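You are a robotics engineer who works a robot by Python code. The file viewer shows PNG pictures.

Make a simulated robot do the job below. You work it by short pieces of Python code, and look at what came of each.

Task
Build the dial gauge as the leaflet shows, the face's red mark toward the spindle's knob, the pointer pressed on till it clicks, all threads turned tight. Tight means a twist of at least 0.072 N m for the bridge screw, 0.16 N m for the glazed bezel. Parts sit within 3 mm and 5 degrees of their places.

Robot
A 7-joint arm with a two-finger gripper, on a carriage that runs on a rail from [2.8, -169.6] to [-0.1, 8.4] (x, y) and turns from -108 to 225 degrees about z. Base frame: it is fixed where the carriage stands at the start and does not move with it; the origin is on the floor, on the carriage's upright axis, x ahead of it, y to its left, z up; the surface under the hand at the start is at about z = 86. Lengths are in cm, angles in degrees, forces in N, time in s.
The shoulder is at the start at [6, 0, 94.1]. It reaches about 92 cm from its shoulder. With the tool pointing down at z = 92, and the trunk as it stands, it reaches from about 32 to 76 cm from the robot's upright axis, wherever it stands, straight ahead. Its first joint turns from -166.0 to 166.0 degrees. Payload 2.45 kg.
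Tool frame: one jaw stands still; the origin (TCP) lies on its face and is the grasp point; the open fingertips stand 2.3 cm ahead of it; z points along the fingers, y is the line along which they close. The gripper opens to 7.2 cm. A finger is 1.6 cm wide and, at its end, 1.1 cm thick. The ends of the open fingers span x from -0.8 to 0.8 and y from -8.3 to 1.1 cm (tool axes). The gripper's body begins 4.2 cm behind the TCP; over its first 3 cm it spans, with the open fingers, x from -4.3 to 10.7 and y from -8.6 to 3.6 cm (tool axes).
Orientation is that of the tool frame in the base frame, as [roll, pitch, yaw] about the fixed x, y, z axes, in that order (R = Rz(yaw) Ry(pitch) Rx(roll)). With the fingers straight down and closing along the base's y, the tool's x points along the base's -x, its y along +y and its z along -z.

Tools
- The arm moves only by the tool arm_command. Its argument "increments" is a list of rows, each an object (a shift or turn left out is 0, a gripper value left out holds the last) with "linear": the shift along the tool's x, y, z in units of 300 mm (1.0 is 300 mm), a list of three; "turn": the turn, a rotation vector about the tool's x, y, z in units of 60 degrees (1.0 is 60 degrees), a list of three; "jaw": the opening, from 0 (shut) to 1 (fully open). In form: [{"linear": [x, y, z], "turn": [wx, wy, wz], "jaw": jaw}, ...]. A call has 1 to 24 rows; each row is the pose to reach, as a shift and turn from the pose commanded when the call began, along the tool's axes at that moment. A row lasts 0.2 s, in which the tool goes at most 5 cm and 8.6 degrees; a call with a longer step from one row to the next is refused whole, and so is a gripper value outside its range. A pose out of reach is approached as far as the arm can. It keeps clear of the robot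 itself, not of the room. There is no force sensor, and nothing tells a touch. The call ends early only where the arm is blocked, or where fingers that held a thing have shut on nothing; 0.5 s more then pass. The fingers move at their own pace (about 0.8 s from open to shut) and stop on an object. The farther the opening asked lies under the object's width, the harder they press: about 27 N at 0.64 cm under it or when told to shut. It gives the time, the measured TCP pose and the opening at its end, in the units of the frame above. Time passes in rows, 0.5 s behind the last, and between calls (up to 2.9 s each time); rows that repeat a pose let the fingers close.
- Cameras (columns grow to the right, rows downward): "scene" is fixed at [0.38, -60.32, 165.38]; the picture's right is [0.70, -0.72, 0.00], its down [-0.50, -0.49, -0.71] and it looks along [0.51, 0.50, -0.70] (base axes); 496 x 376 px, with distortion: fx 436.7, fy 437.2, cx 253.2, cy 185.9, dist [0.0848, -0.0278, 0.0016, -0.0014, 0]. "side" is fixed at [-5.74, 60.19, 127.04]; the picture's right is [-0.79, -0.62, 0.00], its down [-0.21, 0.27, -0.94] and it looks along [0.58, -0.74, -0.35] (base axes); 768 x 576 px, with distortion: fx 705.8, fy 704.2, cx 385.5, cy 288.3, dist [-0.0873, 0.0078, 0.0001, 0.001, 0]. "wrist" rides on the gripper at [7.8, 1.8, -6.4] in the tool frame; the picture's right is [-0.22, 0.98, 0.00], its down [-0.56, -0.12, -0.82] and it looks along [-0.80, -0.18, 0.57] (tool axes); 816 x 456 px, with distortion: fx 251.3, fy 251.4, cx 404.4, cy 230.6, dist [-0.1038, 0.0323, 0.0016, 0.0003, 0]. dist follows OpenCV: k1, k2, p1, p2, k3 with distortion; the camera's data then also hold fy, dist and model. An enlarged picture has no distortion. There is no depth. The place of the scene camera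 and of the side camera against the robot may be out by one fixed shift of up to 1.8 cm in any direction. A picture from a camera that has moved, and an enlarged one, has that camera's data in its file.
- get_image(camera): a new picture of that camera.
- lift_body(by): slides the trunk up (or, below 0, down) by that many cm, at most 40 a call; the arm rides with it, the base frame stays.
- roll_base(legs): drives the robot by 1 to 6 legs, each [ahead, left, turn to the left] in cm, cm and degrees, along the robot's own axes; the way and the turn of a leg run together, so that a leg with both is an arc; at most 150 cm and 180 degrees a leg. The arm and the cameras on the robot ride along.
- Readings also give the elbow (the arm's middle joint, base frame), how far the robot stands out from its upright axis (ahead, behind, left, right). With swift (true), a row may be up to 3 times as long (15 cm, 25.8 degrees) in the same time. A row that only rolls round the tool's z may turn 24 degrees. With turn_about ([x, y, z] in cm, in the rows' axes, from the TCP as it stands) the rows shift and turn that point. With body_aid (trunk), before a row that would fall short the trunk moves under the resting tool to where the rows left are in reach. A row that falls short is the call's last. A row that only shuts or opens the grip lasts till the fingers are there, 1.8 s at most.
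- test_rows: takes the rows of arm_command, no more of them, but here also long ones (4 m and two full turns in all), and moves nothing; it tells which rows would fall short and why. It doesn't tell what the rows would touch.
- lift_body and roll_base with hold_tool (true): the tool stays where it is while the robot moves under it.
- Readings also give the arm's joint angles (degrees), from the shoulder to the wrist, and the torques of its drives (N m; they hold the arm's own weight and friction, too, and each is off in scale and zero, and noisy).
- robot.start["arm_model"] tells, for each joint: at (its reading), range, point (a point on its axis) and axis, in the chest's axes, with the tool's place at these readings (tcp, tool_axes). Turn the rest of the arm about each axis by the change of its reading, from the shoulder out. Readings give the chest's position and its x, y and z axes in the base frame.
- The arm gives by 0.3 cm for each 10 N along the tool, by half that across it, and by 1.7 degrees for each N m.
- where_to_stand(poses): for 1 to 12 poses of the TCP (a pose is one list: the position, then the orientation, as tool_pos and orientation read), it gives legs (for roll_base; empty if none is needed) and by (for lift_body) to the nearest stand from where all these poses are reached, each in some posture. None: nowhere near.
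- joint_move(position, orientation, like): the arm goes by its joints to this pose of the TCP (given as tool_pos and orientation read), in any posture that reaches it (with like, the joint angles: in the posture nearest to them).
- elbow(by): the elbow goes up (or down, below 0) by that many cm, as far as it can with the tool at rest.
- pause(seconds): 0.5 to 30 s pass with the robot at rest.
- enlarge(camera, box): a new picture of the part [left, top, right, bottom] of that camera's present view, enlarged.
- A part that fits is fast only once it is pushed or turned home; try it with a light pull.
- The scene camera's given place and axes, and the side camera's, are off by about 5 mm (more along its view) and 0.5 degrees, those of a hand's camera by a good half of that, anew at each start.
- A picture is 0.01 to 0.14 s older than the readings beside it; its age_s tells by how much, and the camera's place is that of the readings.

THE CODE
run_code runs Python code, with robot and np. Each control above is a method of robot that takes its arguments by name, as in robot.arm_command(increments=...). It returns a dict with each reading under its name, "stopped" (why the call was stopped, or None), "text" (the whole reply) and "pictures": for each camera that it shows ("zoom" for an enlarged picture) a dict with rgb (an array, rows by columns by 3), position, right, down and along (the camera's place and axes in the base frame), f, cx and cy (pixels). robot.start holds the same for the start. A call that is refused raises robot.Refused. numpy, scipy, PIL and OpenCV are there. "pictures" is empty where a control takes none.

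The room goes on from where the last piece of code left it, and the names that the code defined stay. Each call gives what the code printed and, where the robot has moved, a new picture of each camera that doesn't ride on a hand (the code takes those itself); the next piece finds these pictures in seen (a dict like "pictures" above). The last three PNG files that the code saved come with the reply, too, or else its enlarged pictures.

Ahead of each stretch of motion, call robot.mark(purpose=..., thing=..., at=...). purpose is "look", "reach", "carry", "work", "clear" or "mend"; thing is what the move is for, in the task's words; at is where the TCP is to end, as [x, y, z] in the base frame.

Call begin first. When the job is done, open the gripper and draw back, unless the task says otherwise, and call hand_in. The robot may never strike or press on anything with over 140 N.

Request:
begin()

```text
The code runs in /workdir/runs/start0.
clock: 0.0
tool_pos: [36.36, -32.49, 117.1]
orientation: [-180.0, 0.0, 179.9]
gripper_width: 7.18
joint angles: [52.6, 11.9, 7.2, 80.9, -34.9, 105.6, -78.9]
joint torques: [-0.98, -17.91, 2.86, -13.5, -0.17, -0.18, 0.21]
elbow: [13.58, -9.08, 133.15]
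trunk travel left (down, up): [-42.4, 16.6]
robot x, y, heading: [0.04, 0.05, -0.0]
stands out: [42.3, 22.8, 29.6, 190.8]
chest position: [0.02, -0.17, 94.07]
chest axes: [[1.0, 0.0, 0.0], [0.0, 1.0, 0.0], [0.0, 0.0, 1.0]]
at 0 s; pictures: scene, side
```

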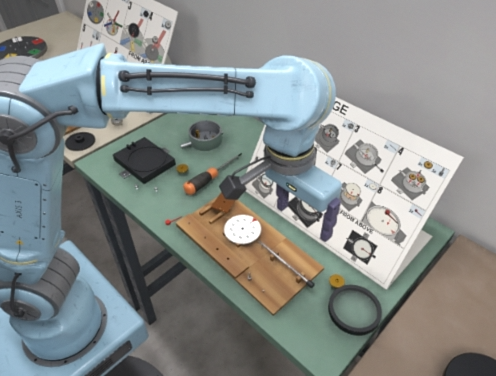

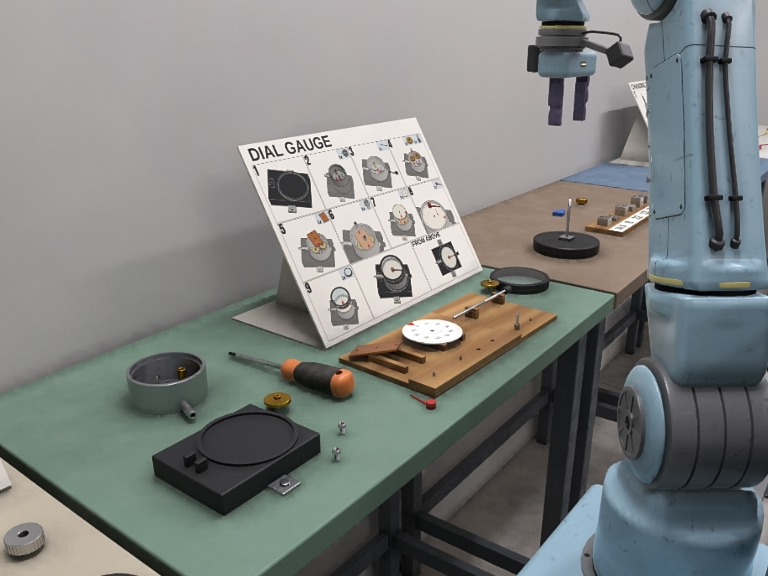

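```python
from PIL import Image
import cv2
print(robot.start.keys())
print(robot.start['arm_model'])
def sv(p,name):
    Image.fromarray(np.asarray(p['rgb']).astype(np.uint8)).save(name)
def zoom(cam,box,name):
    r=robot.enlarge(camera=cam,box=box)
    p=r['pictures']['zoom']
    sv(p,name); return p
p=zoom('side',[235,110,495,350],'a.png')
print({k:(v if k!='rgb' else v.shape) for k,v in p.items()})
p=zoom('side',[245,140,375,240],'b.png')
r=robot.get_image(camera='wrist'); sv(r['pictures']['wrist'],'c.png')
print({k:(v if k!='rgb' else v.shape) for k,v in r['pictures']['wrist'].items()})
```

```text
dict_keys(['stopped', 'text', 'clock', 'tool_pos', 'orientation', 'gripper_width', 'joint angles', 'joint torques', 'elbow', 'trunk travel left (down, up)', 'robot x, y, heading', 'stands out', 'chest position', 'chest axes', 'pictures', 'arm_model'])
{'at': [52.62, 11.9, 7.21, 80.94, -34.87, 105.62, -78.86], 'range': [[-164.0, 164.0], [-84.0, 118.0], [-147.0, 147.0], [2.0, 147.0], [-164.0, 164.0], [-164.0, 164.0], [-172.0, 172.0]], 'point': [[6.0, 0.0, -16.84], [6.0, 0.0, 0.0], [7.52, -1.99, 11.91], [13.72, -9.31, 38.93], [21.04, -16.9, 42.26], [36.48, -32.6, 41.2], [36.48, -32.6, 34.2]], 'axis': [[0.0, 0.0, -1.0], [0.7946, 0.6071, 0.0], [0.1252, -0.1639, 0.9785], [0.7137, 0.6999, 0.0259], [0.7003, -0.7123, -0.048], [0.8498, 0.167, -0.4999], [0.0003, 0.0, -1.0]], 'slides': [False, False, False, False, False, False, False], 'tcp': [36.48, -32.6, 23.04], 'tool_axes': [[-1.0, 0.0004, -0.0003], [0.0004, 1.0, 0.0], [0.0003, 0.0, -1.0]]}
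{'position': array([ -5.74,  60.19, 127.04]), 'right': array([-0.7879, -0.6157,  0.    ]), 'down': array([-0.2127,  0.2722, -0.9384]), 'along': array([ 0.5778, -0.7394, -0.3454]), 'f': 1675.3, 'cx': 433.7, 'cy': 428.4, 'age_s': 0.111, 'rgb': (576, 768, 3)}
{'position': array([ 28.6 , -31.04, 123.51]), 'right': array([2.188e-01, 9.757e-01, 5.000e-04]), 'down': array([ 0.5583, -0.1256,  0.8201]), 'along': array([ 0.8003, -0.1792, -0.5723]), 'f': 251.3, 'cx': 404.4, 'cy': 230.6, 'fy': 251.4, 'dist': array([-0.1038,  0.0323,  0.0016,  0.0003,  0.    ]), 'model': 'radial', 'age_s': 0.138, 'rgb': (456, 816, 3)}
at 0 s; pictures: a.png, b.png, c.png
```

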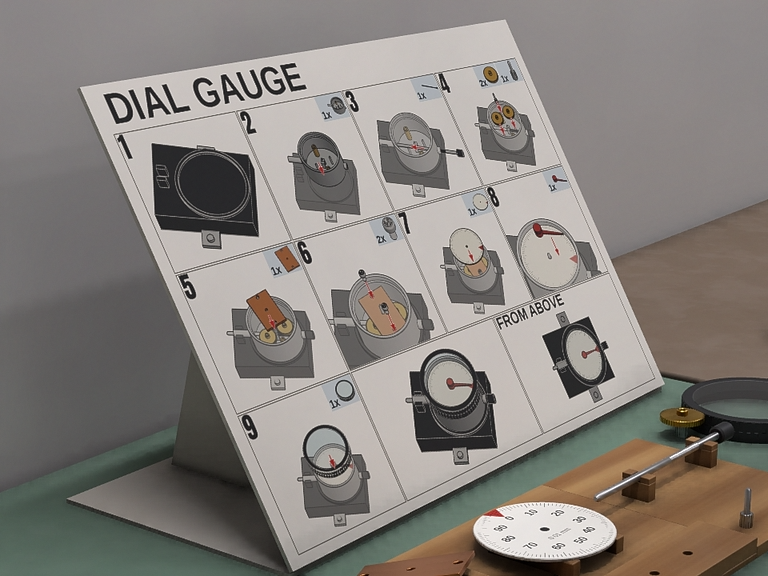

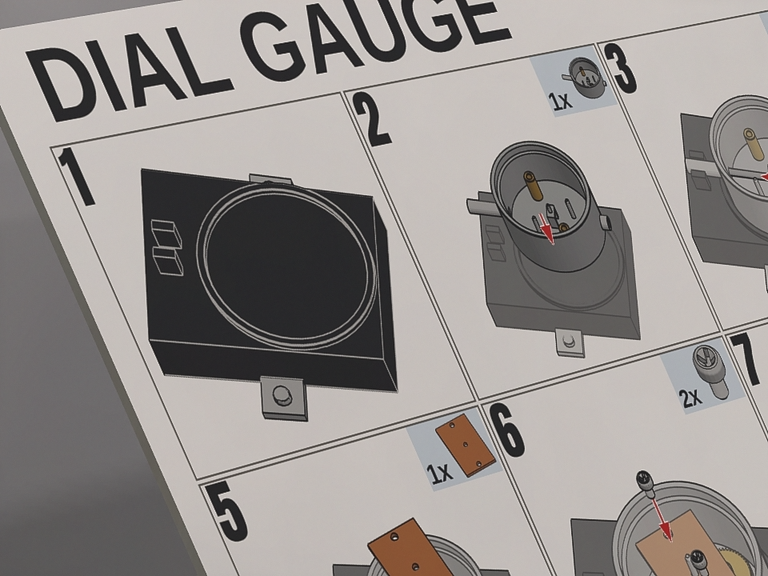

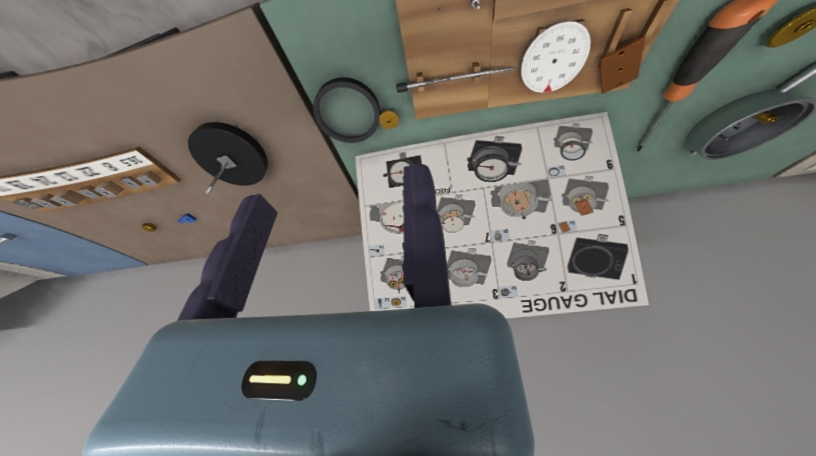

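```python
zoom('side',[310,140,410,215],'a.png')
zoom('side',[375,125,455,185],'b.png')
zoom('side',[290,195,400,277],'c.png')
```

```text
at 0 s; pictures: a.png, b.png, c.png
```

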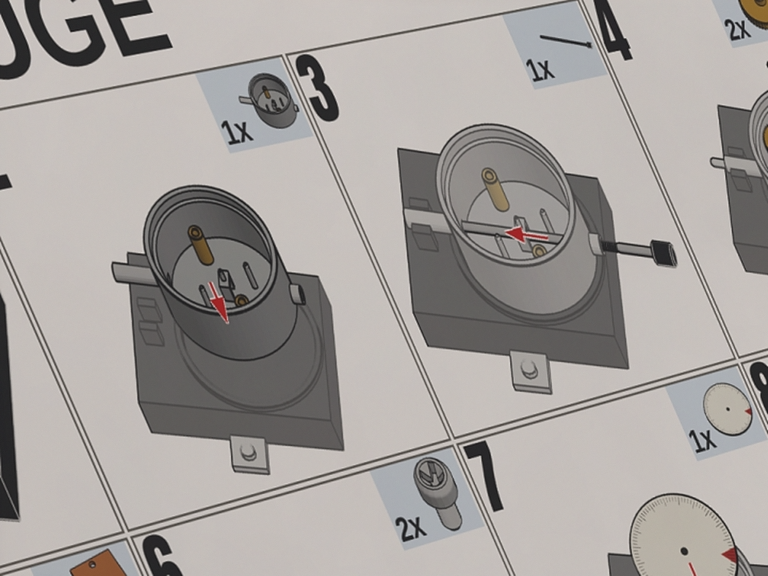

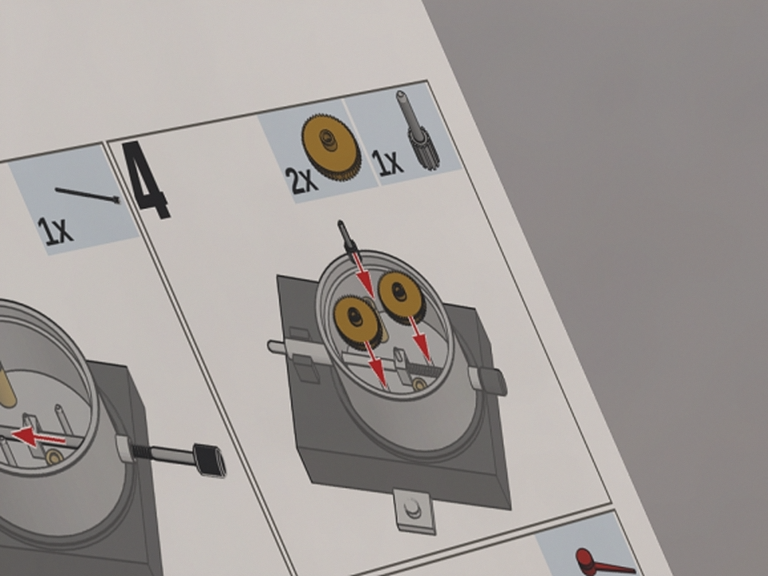

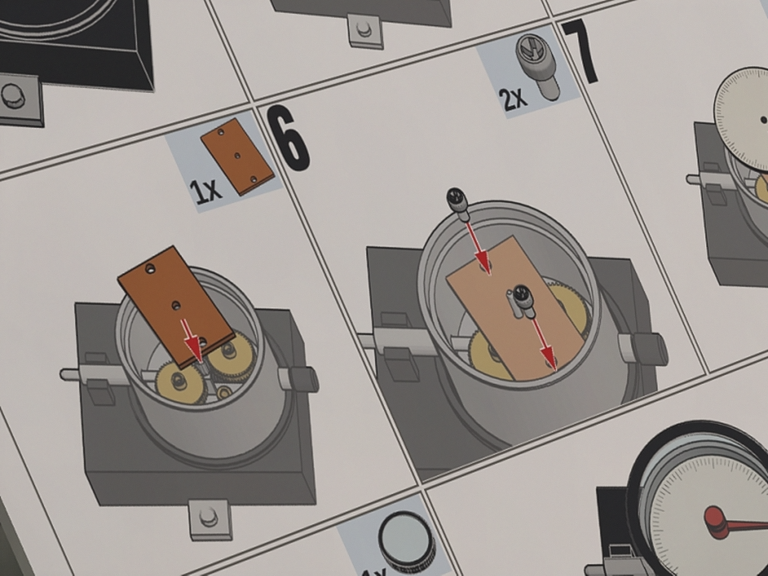

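```python
zoom('side',[370,180,460,248],'a.png')
zoom('side',[305,255,405,335],'b.png')
zoom('side',[365,225,475,310],'c.png')
```

```text
at 0 s; pictures: a.png, b.png, c.png
```

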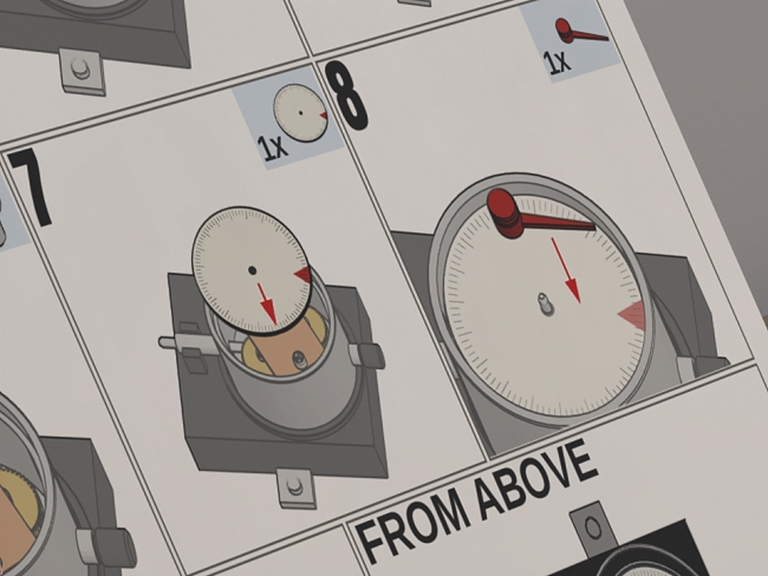

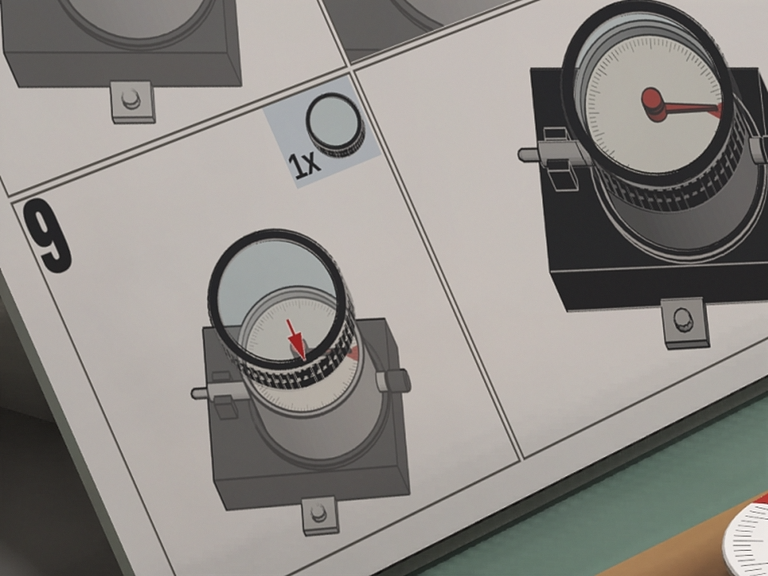

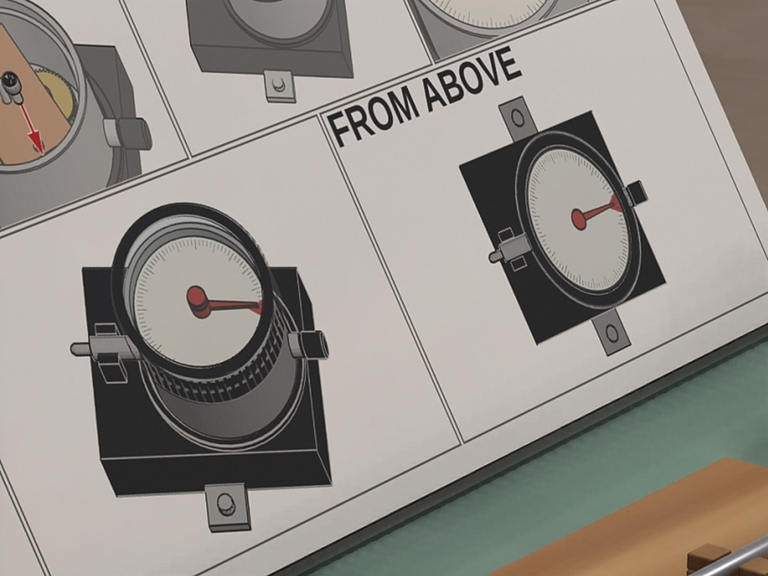

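```python
zoom('side',[110,335,240,432],'a.png')
zoom('side',[140,385,360,525],'b.png')
zoom('side',[330,290,480,420],'c.png')
```

```text
at 0 s; pictures: a.png, b.png, c.png
```

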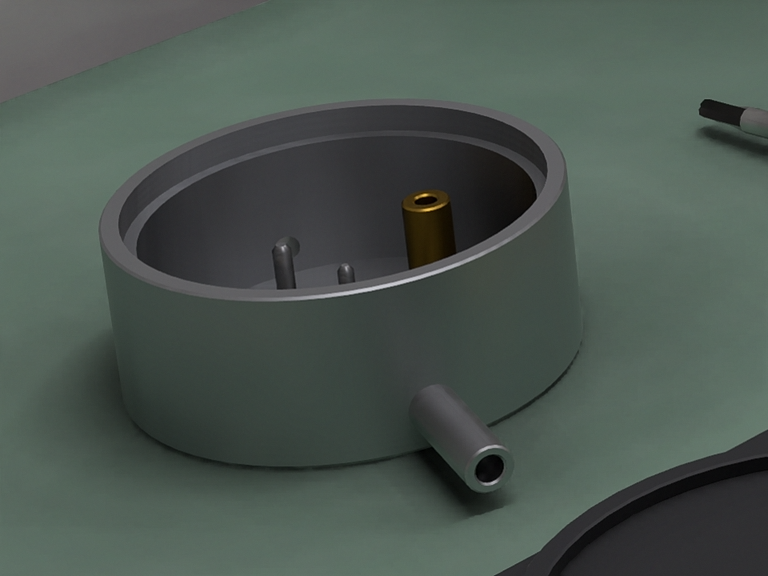

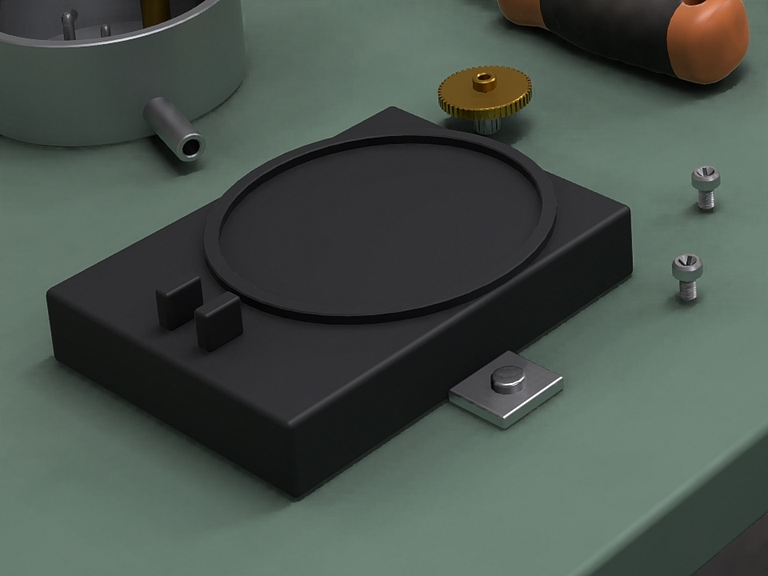

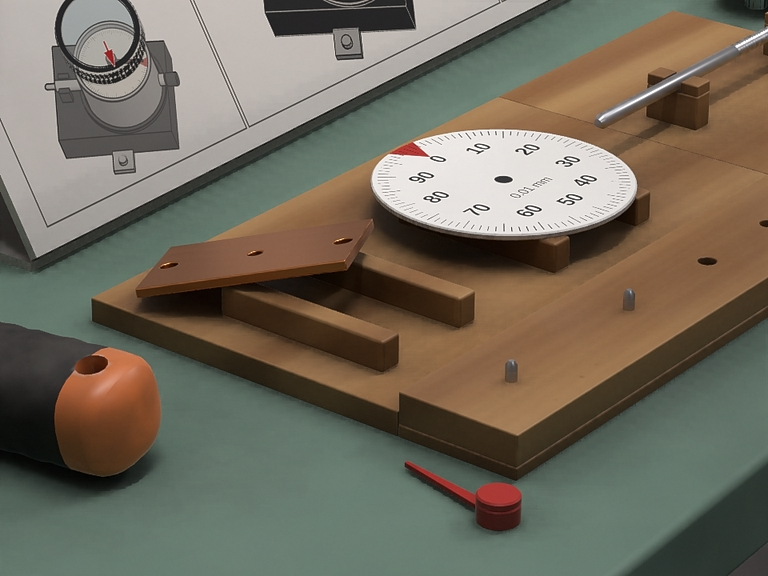

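```python
zoom('side',[440,250,570,347],'a.png')
zoom('scene',[100,110,250,230],'b.png')
zoom('scene',[230,225,390,345],'c.png')
```

```text
at 0 s; pictures: a.png, b.png, c.png
```

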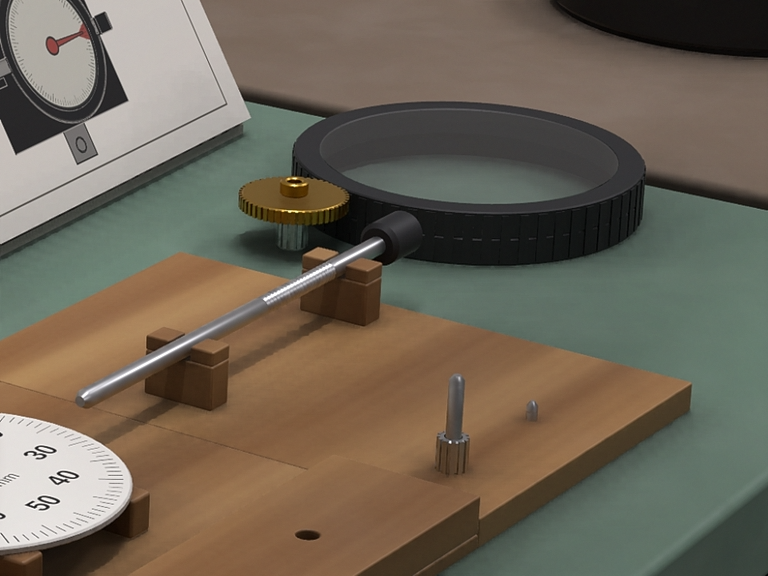

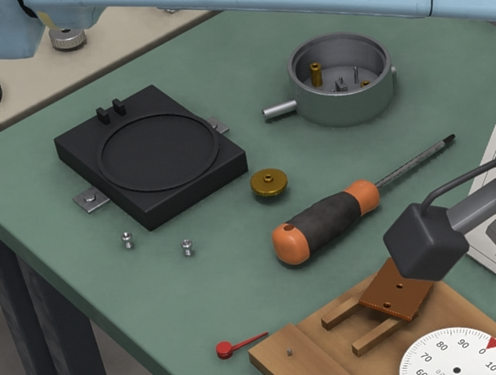

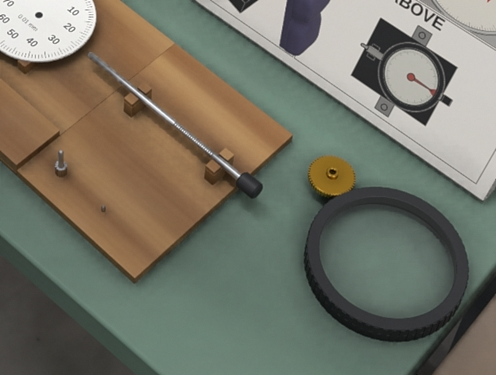

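```python
zoom('scene',[172,110,236,158],'a.png')
zoom('scene',[155,180,275,271],'b.png')
zoom('side',[220,330,370,420],'c.png')
```

```text
at 0 s; pictures: a.png, b.png, c.png
```

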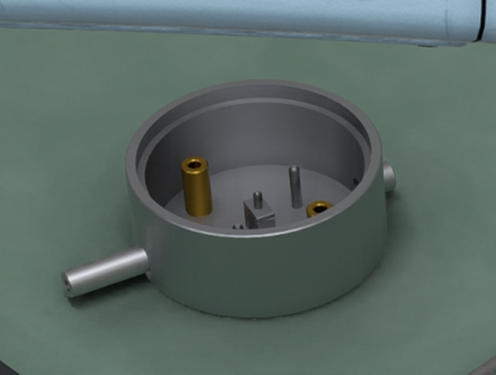

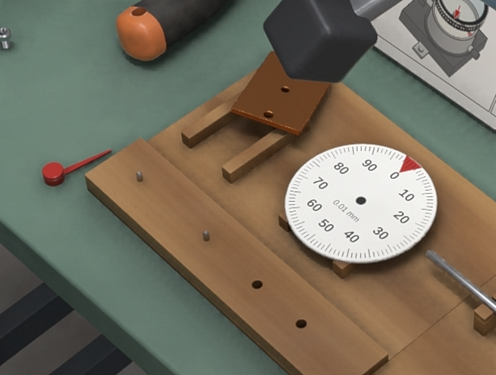

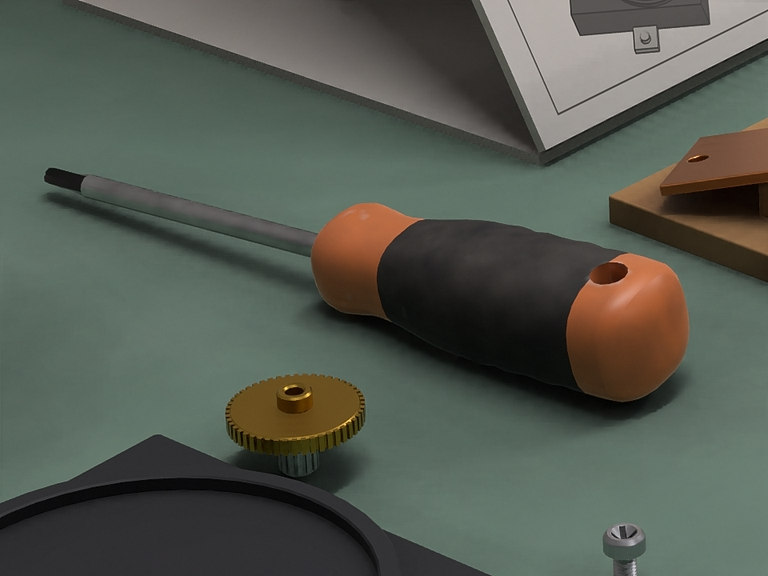

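```python
from scipy.spatial.transform import Rotation as Rot
from scipy.optimize import least_squares
np.set_printoptions(precision=3,suppress=True,linewidth=150)
def camR(p):
    R=np.array([p['right'],p['down'],p['along']],float).T
    u,s,vt=np.linalg.svd(R); return u@vt
def Kof(p): return np.array([[p['f'],0,p['cx']],[0,p.get('fy',p['f']),p['cy']],[0,0,1.]])
def ray(p,uv):
    uv=np.array(uv,float).reshape(-1,1,2)
    d=np.array(p['dist'],float) if 'dist' in p else np.zeros(5)
    n=cv2.undistortPointsIter(uv,Kof(p),d,None,None,(3,50,1e-9)).reshape(-1,2)
    v=np.c_[n,np.ones(len(n))]@camR(p).T
    v/=np.linalg.norm(v,axis=1)[:,None]
    return np.array(p['position'],float),(v[0] if len(v)==1 else v)
def onz(p,uv,z):
    o,v=ray(p,uv)
    if v.ndim==1: return o+v*(z-o[2])/v[2]
    return o+v*((z-o[2])/v[:,2])[:,None]
def proj(p,X):
    X=np.array(X,float); one=X.ndim==1
    Xc=(X.reshape(-1,3)-p['position'])@camR(p)
    x=Xc[:,0]/Xc[:,2]; y=Xc[:,1]/Xc[:,2]
    if 'dist' in p:
        k1,k2,p1,p2,k3=p['dist']; r2=x*x+y*y; g=1+k1*r2+k2*r2**2+k3*r2**3
        x,y=x*g+2*p1*x*y+p2*(r2+2*x*x), y*g+p1*(r2+2*y*y)+2*p2*x*y
    uv=np.c_[p['f']*x+p['cx'],p.get('fy',p['f'])*y+p['cy']]
    return uv[0] if one else uv
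def tri(*obs):
    A=np.zeros((3,3));b=np.zeros(3);rs=[]
    for p,uv in obs:
        o,v=ray(p,uv);M=np.eye(3)-np.outer(v,v);A+=M;b+=M@o;rs.append((o,M))
    X=np.linalg.solve(A,b)
    return X,np.array([np.linalg.norm(M@(X-o)) for o,M in rs])
def Z(cam,box): return robot.enlarge(camera=cam,box=[float(b) for b in box])['pictures']['zoom']
S0={}
S0['s_case']=Z('side',[110,335,240,432]); S0['s_nest']=Z('side',[140,385,360,525]); S0['s_tray']=Z('side',[330,290,480,420])
S0['s_far']=Z('side',[440,250,570,347]); S0['s_drv']=Z('side',[220,330,370,420])
S0['c_nest']=Z('scene',[100,110,250,230]); S0['c_far']=Z('scene',[230,225,390,345]); S0['c_case']=Z('scene',[172,110,236,158]); S0['c_tray']=Z('scene',[155,180,275,271])
S0['w']=robot.get_image(camera='wrist')['pictures']['wrist']
L={'nestA':(('s_nest',(48,293)),('c_nest',(152,85))),
'nestB':(('s_nest',(293,425)),('c_nest',(55,139))),
'nestC':(('s_nest',(631,207)),('c_nest',(149,210))),
'nestD':(('s_nest',(393,106)),('c_nest',(247,152))),
'nestCb':(('s_nest',(632,274)),('c_nest',(151,229))),
'screw1':(('s_nest',(688,261)),('c_nest',(127,235))),
'screw2':(('s_nest',(706,172)),('c_nest',(187,243))),
'gear1':(('s_nest',(484,77)),('c_nest',(268,177))),
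'stem':(('s_case',(489,468)),('c_case',(68,285))),
'postR':(('s_case',(426,199)),('c_case',(320,207))),
'ctrpin':(('s_case',(346,265)),('c_case',(257,193))),
'pinfar':(('s_case',(282,243)),('c_case',(294,167))),
'facec':(('s_tray',(503,179)),('c_tray',(361,201))),
'ptr':(('s_tray',(498,494)),('c_tray',(52,170))),
'ptrtip':(('s_tray',(405,464)),('c_tray',(111,151))),
'hole':(('s_tray',(707,261)),('c_tray',(257,285))),
'brC':(('s_tray',(255,253)),('c_tray',(285,89))),
'brE':(('s_tray',(343,241)),('c_tray',(269,114))),
'gear2':(('s_far',(294,181)),('c_far',(332,171))),
'pinion':(('s_far',(457,376)),('c_far',(60,151))),
'sptip':(('s_far',(78,401)),('c_far',(90,55))),
'trayc':(('s_far',(691,383)),('c_far',(135,276))),
'trayd':(('s_far',(182,253)),('c_far',(291,136))),
}
for k,(a,b) in L.items():
    X,e=tri((S0[a[0]],a[1]),(S0[b[0]],b[1])); print(k,X,e)
```

```text
nestA [48.271 28.701 88.607] [0.601 0.601]
nestB [37.979 28.466 88.733] [0.6 0.6]
nestC [38.315 15.437 88.711] [0.634 0.634]
nestD [48.566 15.556 88.549] [0.537 0.537]
nestCb [38.184 15.637 86.527] [0.63 0.63]
screw1 [35.975 15.434 87.676] [0.522 0.522]
screw2 [38.868 11.298 87.614] [0.483 0.483]
gear1 [47.983 12.091 88.279] [0.518 0.518]
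stem [53.687 19.776 87.171] [0.566 0.566]
postR [61.755 15.086 88.653] [0.62 0.62]
ctrpin [60.983 17.66  88.366] [0.585 0.585]
pinfar [62.952 17.846 88.341] [0.604 0.604]
facec [ 44.397 -13.957  88.206] [0.362 0.362]
ptr [34.368  0.903 87.119] [0.39 0.39]
ptrtip [37.928  0.111 86.459] [0.396 0.396]
hole [ 36.817 -13.708  87.627] [0.328 0.328]
brC [47.137 -4.888 88.283] [0.45 0.45]
brE [44.787 -6.097 88.894] [0.446 0.446]
gear2 [ 48.679 -37.257  88.048] [0.291 0.291]
pinion [ 36.535 -23.876  89.458] [0.295 0.295]
sptip [ 44.306 -19.222  88.369] [0.312 0.312]
trayc [ 34.356 -32.645  86.97 ] [0.288 0.288]
trayd [ 49.791 -33.166  86.819] [0.28 0.28]
at 0 s; pictures: 026_zoom.png, 027_zoom.png, 028_zoom.png
```

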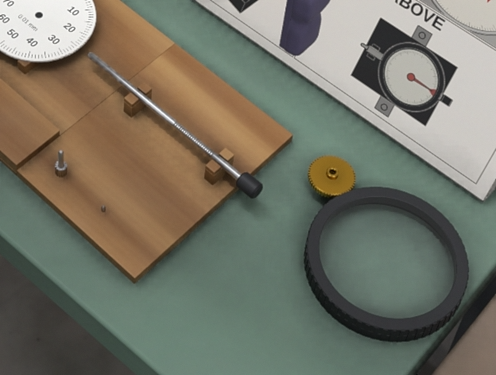

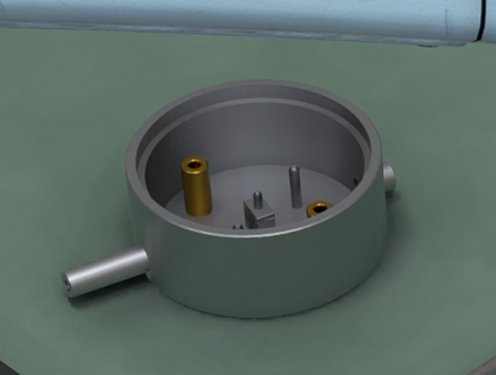

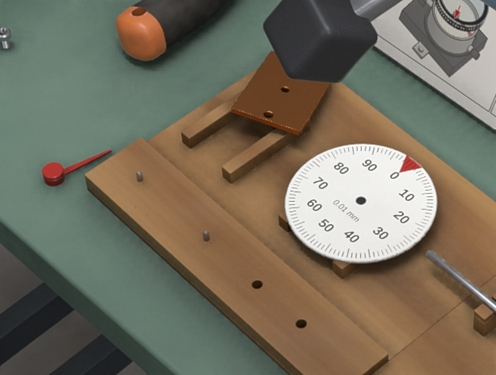

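```python
S0['w_bez']=Z('wrist',[295,55,465,150]); sv(S0['w_bez'],'a.png')
S0['w_face']=Z('wrist',[460,0,680,123]); sv(S0['w_face'],'b.png')
S0['w_case']=Z('wrist',[600,0,816,170]); sv(S0['w_case'],'c.png')
print({k:(v if k!='rgb' else v.shape) for k,v in S0['w_case'].items()})
```

```text
{'position': array([ 28.6 , -31.04, 123.51]), 'right': array([0.219, 0.976, 0.001]), 'down': array([ 0.558, -0.126,  0.82 ]), 'along': array([ 0.8  , -0.179, -0.572]), 'f': 600.8, 'cx': -347.3, 'cy': 604.5, 'age_s': 0.138, 'rgb': (453, 816, 3)}
at 0 s; pictures: a.png, b.png, c.png
```

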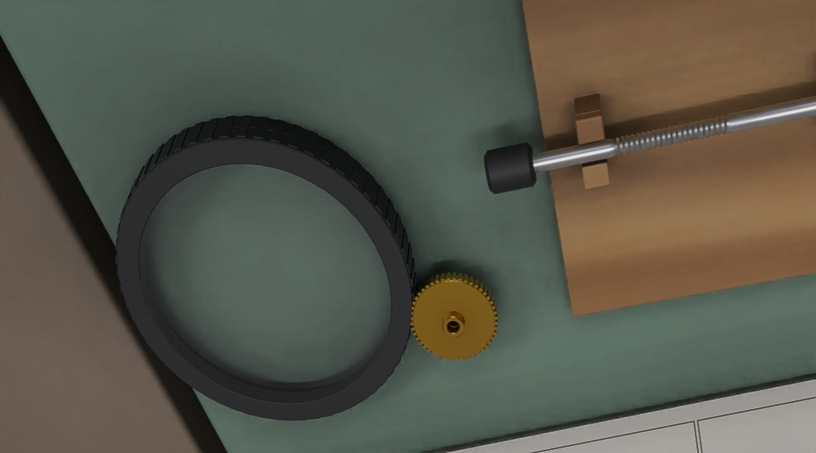

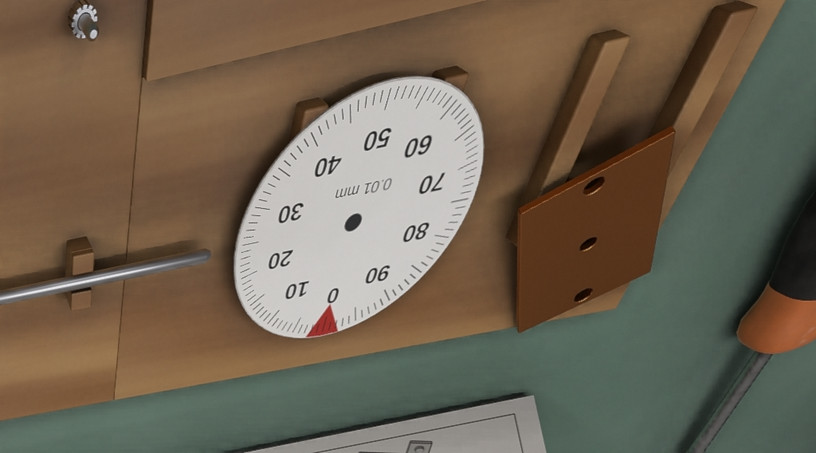

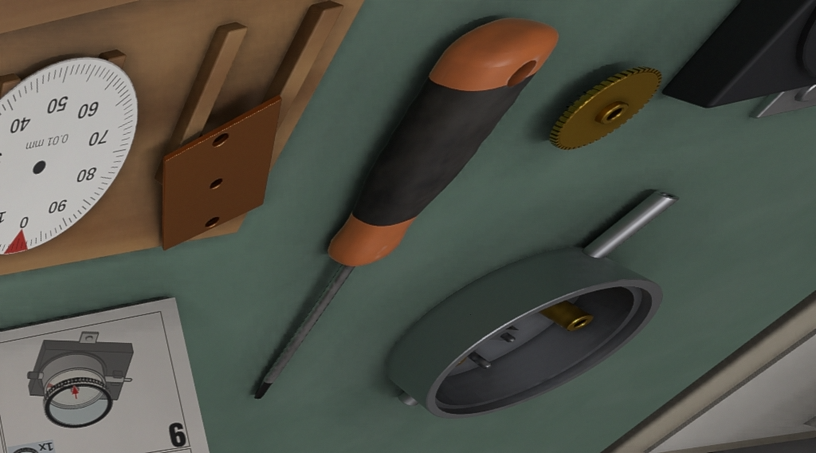

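```python
S0['s_grip']=Z('side',[490,5,660,135]); sv(S0['s_grip'],'a.png')
S0['c_grip']=Z('scene',[210,135,360,250]); sv(S0['c_grip'],'b.png')
S0['w_grip']=Z('wrist',[160,150,480,330]); sv(S0['w_grip'],'c.png')
```

```text
at 0 s; pictures: a.png, b.png, c.png
```

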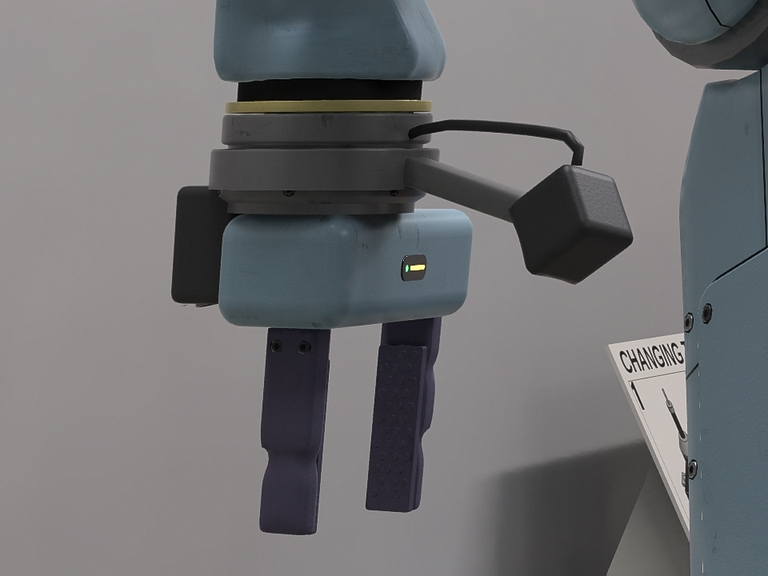

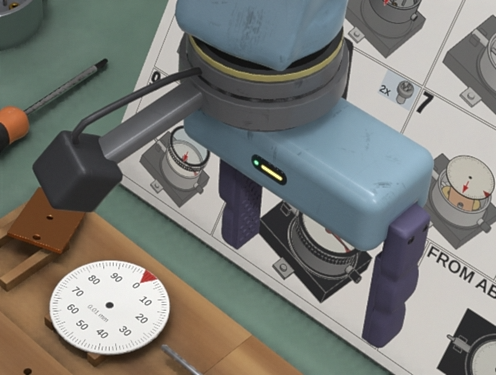

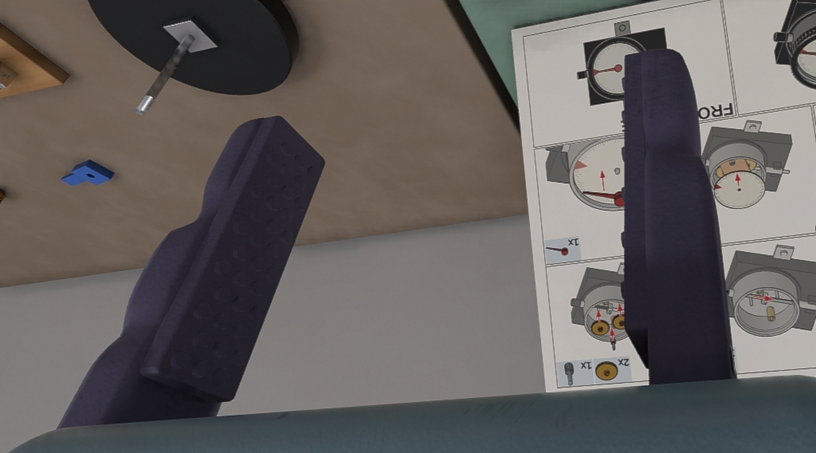

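```python
OBS={k:list(v) for k,v in L.items()}
def add(k,*o): OBS.setdefault(k,[]).extend(o)
add('gear2',('w_bez',(453,326))); add('trayd',('w_bez',(574,315)))
add('facec',('w_face',(353,222))); add('brC',('w_face',(588,244))); add('brE',('w_face',(594,185))); add('sptip',('w_face',(211,254))); add('pinion',('w_face',(88,27)))
add('gear1',('w_case',(618,113))); add('postL',('w_case',(578,322)),('c_case',(194,164))); add('pinfar',('w_case',(488,365))); add('ctrpin',('w_case',(515,338))); add('stem',('w_case',(668,196))); add('nestD',('w_case',(707,107)))
add('drvtip',('w_case',(257,397)),('s_drv',(46,175)),('c_nest',(455,136)))
add('brF',('w_face',(583,295)),('s_tray',(169,265)))
add('br1',('w_face',(519,332)),('s_tray',(172,247)));add('br2',('w_face',(650,271)),('s_tray',(136,291)));add('br3',('w_face',(675,132)),('s_tray',(349,264)),('c_tray',(232,108)));add('br4',('w_face',(520,212)),('s_tray',(372,219)),('c_tray',(299,131)))
add('red',('w_face',(330,304)),('s_tray',(429,156)),('c_tray',(401,172)))
def toolT(r):
    return np.array(r['tool_pos'],float),Rot.from_euler('xyz',r['orientation'],degrees=True).as_matrix()
P0,R0=toolT(robot.start)
def corr(p,c):
    # c: shift(3) and rotvec(3, deg) in camera axes
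    q=dict(p); R=camR(p); q['position']=np.array(p['position'],float)+R@c[:3]
    R2=R@Rot.from_rotvec(np.radians(c[3:])).as_matrix()
    q['right'],q['down'],q['along']=R2.T; return q
names=list(OBS)
X0=np.array([tri(*[(S0[a],uv) for a,uv in OBS[k]])[0] for k in names])
FING=[('s_grip',(366,510),(-0.8,-7.18,2.3)),('s_grip',(410,513),(0.8,-7.18,2.3)),('w_grip',(279,115),(0.8,-7.18,2.3)),('w_grip',(326,160),(-0.8,-7.18,2.3)),('w_grip',(624,53),(0.8,0,2.3)),('c_grip',(238,250),(0.8,0,2.3)),('c_grip',(260,232),(-0.8,0,2.3))]
def res(x):
    C={'s':x[0:6],'c':x[6:12],'w':x[12:18]}; X=x[18:].reshape(-1,3); r=[]
    Q={k:corr(p,C[k[0]]) for k,p in S0.items()}
    for i,k in enumerate(names):
        for a,uv in OBS[k]: r+=list((proj(Q[a],X[i])-uv)/1.5)
    for a,uv,t in FING: r+=list((proj(Q[a],P0+R0@np.array(t))-uv)/4)
    ds=camR(S0['s_case'])@C['s'][:3]; dc=camR(S0['c_case'])@C['c'][:3]
    r+=list(ds/1.2)+list(dc/1.2)+list(C['s'][3:]/.5)+list(C['c'][3:]/.5)+list(C['w'][:3]/.25)+list(C['w'][3:]/.3)
    return np.array(r)
sol=least_squares(res,np.r_[np.zeros(18),X0.ravel()],loss='soft_l1')
CAL={'s':sol.x[0:6],'c':sol.x[6:12],'w':sol.x[12:18]}; print(CAL, np.sqrt(np.mean(sol.fun**2)))
PT=dict(zip(names,sol.x[18:].reshape(-1,3)))
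for k in PT: print(k,PT[k])
print(sol.fun[-32:])
```

```text
{'s': array([-0.191,  0.111, -0.18 ,  0.142,  0.038,  0.295]), 'c': array([ 0.136,  0.725,  0.314, -0.051,  0.064, -0.397]), 'w': array([ 0.158, -0.253,  0.206,  0.375,  0.101,  0.05 ])} 0.5305262944109655
nestA [48.506 28.447 88.032]
nestB [38.215 28.148 88.034]
nestC [38.481 14.97  88.016]
nestD [48.715 15.259 88.072]
nestCb [38.366 15.168 85.809]
screw1 [36.191 14.989 87.025]
screw2 [39.092 10.854 87.029]
gear1 [48.2   11.727 87.783]
stem [53.908 19.487 86.676]
postR [61.919 14.799 88.222]
ctrpin [61.148 17.398 87.943]
pinfar [63.141 17.569 87.904]
facec [ 44.572 -14.462  87.817]
ptr [34.575  0.368 86.567]
ptrtip [38.143 -0.397 85.936]
hole [ 36.985 -14.268  87.186]
brC [47.343 -5.384 87.83 ]
brE [44.96  -6.595 88.444]
gear2 [ 48.771 -37.738  87.794]
pinion [ 36.635 -24.522  89.059]
sptip [ 44.425 -19.64   88.065]
trayc [ 34.447 -33.239  86.598]
trayd [ 49.943 -33.625  86.574]
postL [61.007 20.794 87.474]
drvtip [64.035  5.642 86.31 ]
brF [49.708 -4.186 87.212]
br1 [50.984 -5.838 86.842]
br2 [49.226 -2.094 87.291]
br3 [43.607 -4.967 88.722]
br4 [45.412 -8.677 88.273]
red [ 47.5   -14.542  87.826]
[ 0.279  0.4    0.209  0.441  0.141 -0.298  0.609  0.595 -0.489  0.095 -0.32  -0.144 -0.187 -0.097  0.019  0.234 -0.035 -0.092 -0.247 -0.614  0.284
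  0.077  0.591 -0.101  0.128 -0.793  0.633 -1.01   0.825  1.248  0.338  0.168]
at 0 s; pictures: none, as the robot has not moved
```

```python
def C(k): return corr(S0[k],CAL[k[0]])
def fitcirc(obs,c0,r0,z=None,r=None):
    def f(x):
        zz=x[2] if z is None else z; rr=x[3] if r is None else r; out=[]
        for p,uvs in obs:
            Pp=onz(p,uvs,zz).reshape(-1,3); out+=list(np.linalg.norm(Pp[:,:2]-x[:2],axis=1)-rr)
        return np.r_[out,1e-5*(x[2]-c0[2]),1e-5*(x[3]-r0)]
    s=least_squares(f,np.r_[c0,r0]); x=s.x.copy()
    if z is not None:x[2]=z
    if r is not None:x[3]=r
    return x,np.abs(s.fun).max()
print('case rim',fitcirc([(C('s_case'),[(99,228),(150,282),(290,300),(450,265),(567,170),(520,118),(390,99),(240,126),(140,176)]),(C('c_case'),[(126,165),(160,218),(250,237),(340,210),(383,150),(340,97),(260,80),(170,100)])],[61,17,89.5],4.3))
print('case inner',fitcirc([(C('s_case'),[(119,222),(170,274),(290,288),(450,251),(547,172),(500,122),(390,108),(240,137)]),(C('c_case'),[(137,163),(170,213),(250,229),(340,200),(372,150),(260,88)])],[61,17,89.5],4.))
print('nest outer',fitcirc([(C('s_nest'),[(204,235),(250,298),(350,316),(480,284),(557,200),(500,145),(410,133),(290,156)]),(C('c_nest'),[(97,152),(158,192),(220,150),(158,112)])],[43,20,88.3],4.6))
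print('face',fitcirc([(C('s_tray'),[(371,178),(505,237),(637,182),(505,129)]),(C('w_face'),[(234,265),(300,338),(484,150),(415,76),(420,281),(290,143)]),(C('c_tray'),[(286,200),(362,261),(437,200),(360,143)])],[44.5,-14,87.8],4))
print('bezel',fitcirc([(C('s_far'),[(294,152),(470,212),(645,165),(470,101)]),(C('w_bez'),[(117,260),(290,420),(413,300),(240,137)]),(C('c_far'),[(305,245),(395,327),(469,265),(380,187)])],[46,-44,87.3],4.8))
print('bezel in',fitcirc([(C('s_far'),[(319,152),(480,203),(618,160),(460,108)]),(C('w_bez'),[(139,255),(290,397),(392,300),(240,164)]),(C('c_far'),[(319,250),(392,315),(454,262),(382,198)])],[46,-44,87.3],4.8))
print('gear2',fitcirc([(C('s_far'),[(238,195),(350,193),(294,177),(294,213)]),(C('w_bez'),[(412,318),(498,320),(456,360),(455,279)]),(C('c_far'),[(309,175),(356,175),(332,155)])],[48.8,-37.7,87.4],1.4))
for k,uv in [('s_nest',(297,499)),('s_nest',(56,357)),('s_nest',(632,276)),('s_tray',(518,478)),('s_tray',(93,320)),('s_far',(690,412))]:
    print(onz(C(k),uv,85.8))
print('knob',tri((C('s_far'),(400,234)),(C('w_bez'),(510,168)),(C('c_far'),(249,185))))
print('handle end',tri((C('s_drv'),(608,272)),(C('w_case'),(522,73)),(C('c_nest'),(289,227))))
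print('drv shaft start',tri((C('s_drv'),(314,244)),(C('c_nest'),(374,186))))
print('forks',tri((C('s_nest'),(180,286)),(C('c_nest'),(118,103))),tri((C('s_nest'),(218,303)),(C('c_nest'),(101,112))))
```

```text
case rim (array([61.128, 17.411, 89.595,  4.603]), np.float64(0.12776042212256566))
case inner (array([61.158, 17.382, 89.584,  4.16 ]), np.float64(0.20304309839235124))
nest outer (array([43.496, 20.305, 88.364,  5.097]), np.float64(0.2435571449078795))
face (array([ 44.587, -14.442,  87.77 ,   4.198]), np.float64(0.07417200676932367))
bezel (array([ 46.447, -43.777,  87.421,   5.03 ]), np.float64(0.12482780894393386))
bezel in (array([ 46.388, -43.753,  87.444,   4.224]), np.float64(0.16683309836994198))
gear2 (array([ 48.822, -37.76 ,  87.368,   1.551]), np.float64(0.1169874117350791))
[38.179 28.283 85.8  ]
[48.643 28.399 85.8  ]
[38.279 15.244 85.8  ]
[35.417 -1.829 85.8  ]
[50.975 -2.121 85.8  ]
[ 34.391 -33.23   85.8  ]
knob (array([ 43.826, -34.623,  88.23 ]), array([0.106, 0.104, 0.042]))
handle end (array([44.869,  4.75 , 88.965]), array([0.022, 0.036, 0.032]))
drv shaft start (array([54.221,  5.252, 87.041]), array([0.059, 0.059]))
forks (array([44.158, 27.027, 89.255]), array([0.025, 0.025])) (array([42.443, 27.007, 89.34 ]), array([0.091, 0.091]))
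at 0 s; pictures: none, as the robot has not moved
```

```python
from scipy.spatial.transform import Slerp
from scipy.ndimage import gaussian_filter1d, map_coordinates, gaussian_filter
def Rz(a): return Rot.from_euler('z',a,degrees=True).as_matrix()
def Rv(v): return Rot.from_rotvec(np.radians(np.array(v,float))).as_matrix()
def Rd(yaw): return Rot.from_euler('xyz',[180,0,yaw],degrees=True).as_matrix()
def U(a): return np.array([np.cos(np.radians(a)),np.sin(np.radians(a)),0.])
def eul(R): return Rot.from_matrix(R).as_euler('xyz',degrees=True)
def rvec(R): return np.degrees(Rot.from_matrix(R).as_rotvec())
EZ=np.array([0,0,1.])
ST={'P':np.array([36.4,-32.65,117.1]),'R':Rd(180),'jaw':7.2,'last':robot.start}
LOG=[]
def mkrows(poses):
    rows=[]
    for P,R,j in poses:
        d={'linear':[float(v) for v in ST['R'].T@(P-ST['P'])/30],'turn':[float(v) for v in rvec(ST['R'].T@R)/60]}
        if j is not None: d['jaw']=float(np.clip(j/7.2,0,1))
        rows.append(d)
    return rows
def plan(wps,v=4.0,w=7.5,blend=1.2,jaw=None,jaw_at=0.0,ramp=2.0):
    # wps: list of (P,R[,v]); returns one pose per row on a path with rounded corners and soft ends
    Ps=[ST['P']];Rs=[ST['R']];T=[0.]
    for wp in wps:
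        P=np.array(wp[0],float);R=Rs[-1] if wp[1] is None else wp[1]; vv=wp[2] if len(wp)>2 else v
        T.append(T[-1]+max(np.linalg.norm(P-Ps[-1])/vv,np.linalg.norm(rvec(Rs[-1].T@R))/w,1e-3));Ps.append(P);Rs.append(R)
    T=np.array(T);Ps=np.array(Ps);sl=Slerp(T,Rot.from_matrix(Rs))
    n=int(np.ceil(T[-1]+ramp)); W=n-T[-1]; out=[]
    for i in range(1,n+1):
        ts=np.clip(i-np.linspace(0,W,21),0,T[-1])
        P=np.array([np.interp(ts,T,Ps[:,k]).mean() for k in range(3)]);R=sl(ts).mean().as_matrix()
        out.append((P,R,jaw if (jaw is not None and i/n>=jaw_at) else None))
    out[-1]=(Ps[-1],Rs[-1],jaw)
    return out
def test(poses):
    k=max(1,int(np.ceil(len(poses)/24))); ps=poses[::-1][::k][::-1]
    return robot.test_rows(increments=mkrows(ps))['text']
def run(poses,quiet=False,**kw):
    for i in range(0,len(poses),24):
        ch=poses[i:i+24]
        r=robot.arm_command(increments=mkrows(ch),**kw)
        ST['P'],ST['R']=np.array(ch[-1][0]),np.array(ch[-1][1]); ST['last']=r
        for c in ch:
            if c[2] is not None: ST['jaw']=c[2]
        P,R=toolT(r); LOG.append((ST['P'].copy(),ST['R'].copy(),{k:v for k,v in r.items() if k!='pictures'}))
        if not quiet or r['stopped']:
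            print('cmd',ST['P'],'err',P-ST['P'],rvec(R@ST['R'].T),'w',r['gripper_width'],'q',r['joint angles'],'tq',r['joint torques'],'n',len(ch))
        if r['stopped']:
            print('STOPPED',r['text']); ST['P'],ST['R']=P,R; raise RuntimeError('stopped')
    return r
def go(wps,**kw): return run(plan(wps,**kw))
def grip(w): return run([(ST['P'],ST['R'],w)])
def mark(p,t,at): robot.mark(purpose=p,thing=t,at=[float(a) for a in at])
sd=corr(robot.start['pictures']['side'],CAL['s']); sc=corr(robot.start['pictures']['scene'],CAL['c']); ww=C('w')
print('leaflet',tri((sd,(237,146)),(ww,(649,305))),tri((sd,(415,118)),(sc,(463,157))),tri((sd,(326,348)),(ww,(607,113))),tri((sd,(482,268)),(sc,(386,288))))
print('table edge',onz(sd,[(614,294),(460,419),(290,555)],85.8),onz(sc,[(74,163),(200,275),(310,370),(455,233)],85.8))
casec=np.array([61.13,17.41,85.8])
Pg=casec+4.85*U(122); Pg[2]=96.5
ps=plan([(Pg,Rd(212))],jaw=1.6); print(len(ps),test(ps))
```

```text
leaflet (array([ 69.679,  -3.303, 112.51 ]), array([0.049, 0.049])) (array([ 70.053, -45.512, 112.408]), array([0.052, 0.052])) (array([54.654, -3.547, 86.396]), array([0.072, 0.072])) (array([ 54.93 , -45.663,  86.627]), array([0.006, 0.006]))
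table edge [[ 31.523 -49.305  85.8  ]
 [ 30.478   0.525  85.8  ]
 [ 29.816  28.199  85.8  ]] [[ 30.199  34.854  85.8  ]
 [ 30.488 -15.874  85.8  ]
 [ 31.414 -44.936  85.8  ]
 [ 79.208 -48.664  85.8  ]]
18 every row is in reach
at 0 s; pictures: scene, side
```

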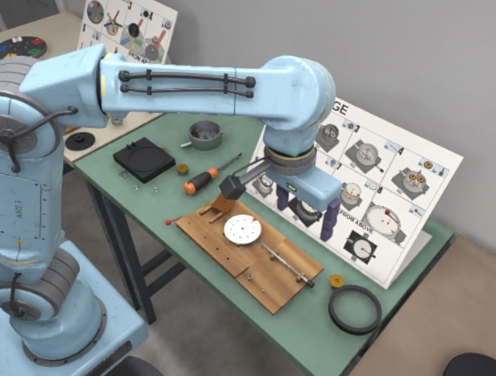

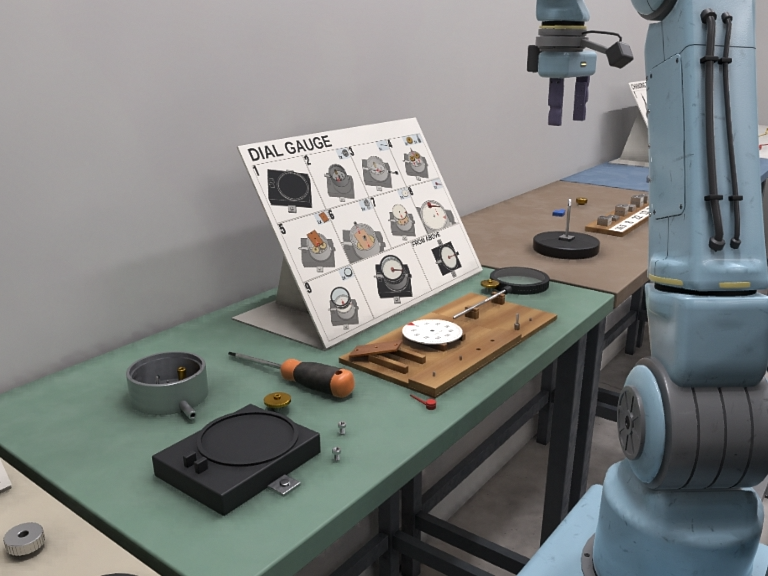

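```python
import time
mark('reach','case',[Pg[0],Pg[1],90.3])
t=time.time(); r=run(ps); print(time.time()-t, r['text'])
t=time.time(); w=robot.get_image(camera='wrist')['pictures']['wrist']; sv(w,'a.png'); print(time.time()-t)
print(ST['R'].T@(w['position']-ST['P']), ST['R'].T@camR(w))
```

```text
cmd [58.56  21.523 96.5  ] err [ 0.09  -0.023  0.01 ] [ 0.032  0.138 -0.2  ] w 1.6 q [-5.3, 37.0, 28.1, 81.4, -40.1, 78.3, -18.1] tq [-0.12, -27.73, 5.98, -12.06, -0.09, -0.13, 0.31] n 18
1.4600377082824707 clock: 4.0
tool_pos: [58.65, 21.5, 96.51]
orientation: [179.9, -0.1, -148.2]
gripper_width: 1.6
joint angles: [-5.3, 37.0, 28.1, 81.4, -40.1, 78.3, -18.1]
joint torques: [-0.12, -27.73, 5.98, -12.06, -0.09, -0.13, 0.31]
elbow: [32.79, 4.38, 124.29]
joints allow a turn about the tool's z of: [300.0, -170.0]
trunk travel left (down, up): [-42.4, 16.6]
robot x, y, heading: [0.04, 0.05, -0.0]
stands out: [64.7, 22.8, 29.6, 190.8]
chest position: [0.03, -0.16, 94.05]
chest axes: [[1.0, 0.0, -0.0001], [0.0, 1.0, -0.0001], [0.0001, 0.0001, 1.0]]
1.5449810028076172
[ 7.746  1.606 -6.55 ] [[-0.22  -0.561 -0.798]
 [ 0.975 -0.126 -0.181]
 [ 0.001 -0.818  0.575]]
at 4 s; pictures: scene, side, a.png
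```

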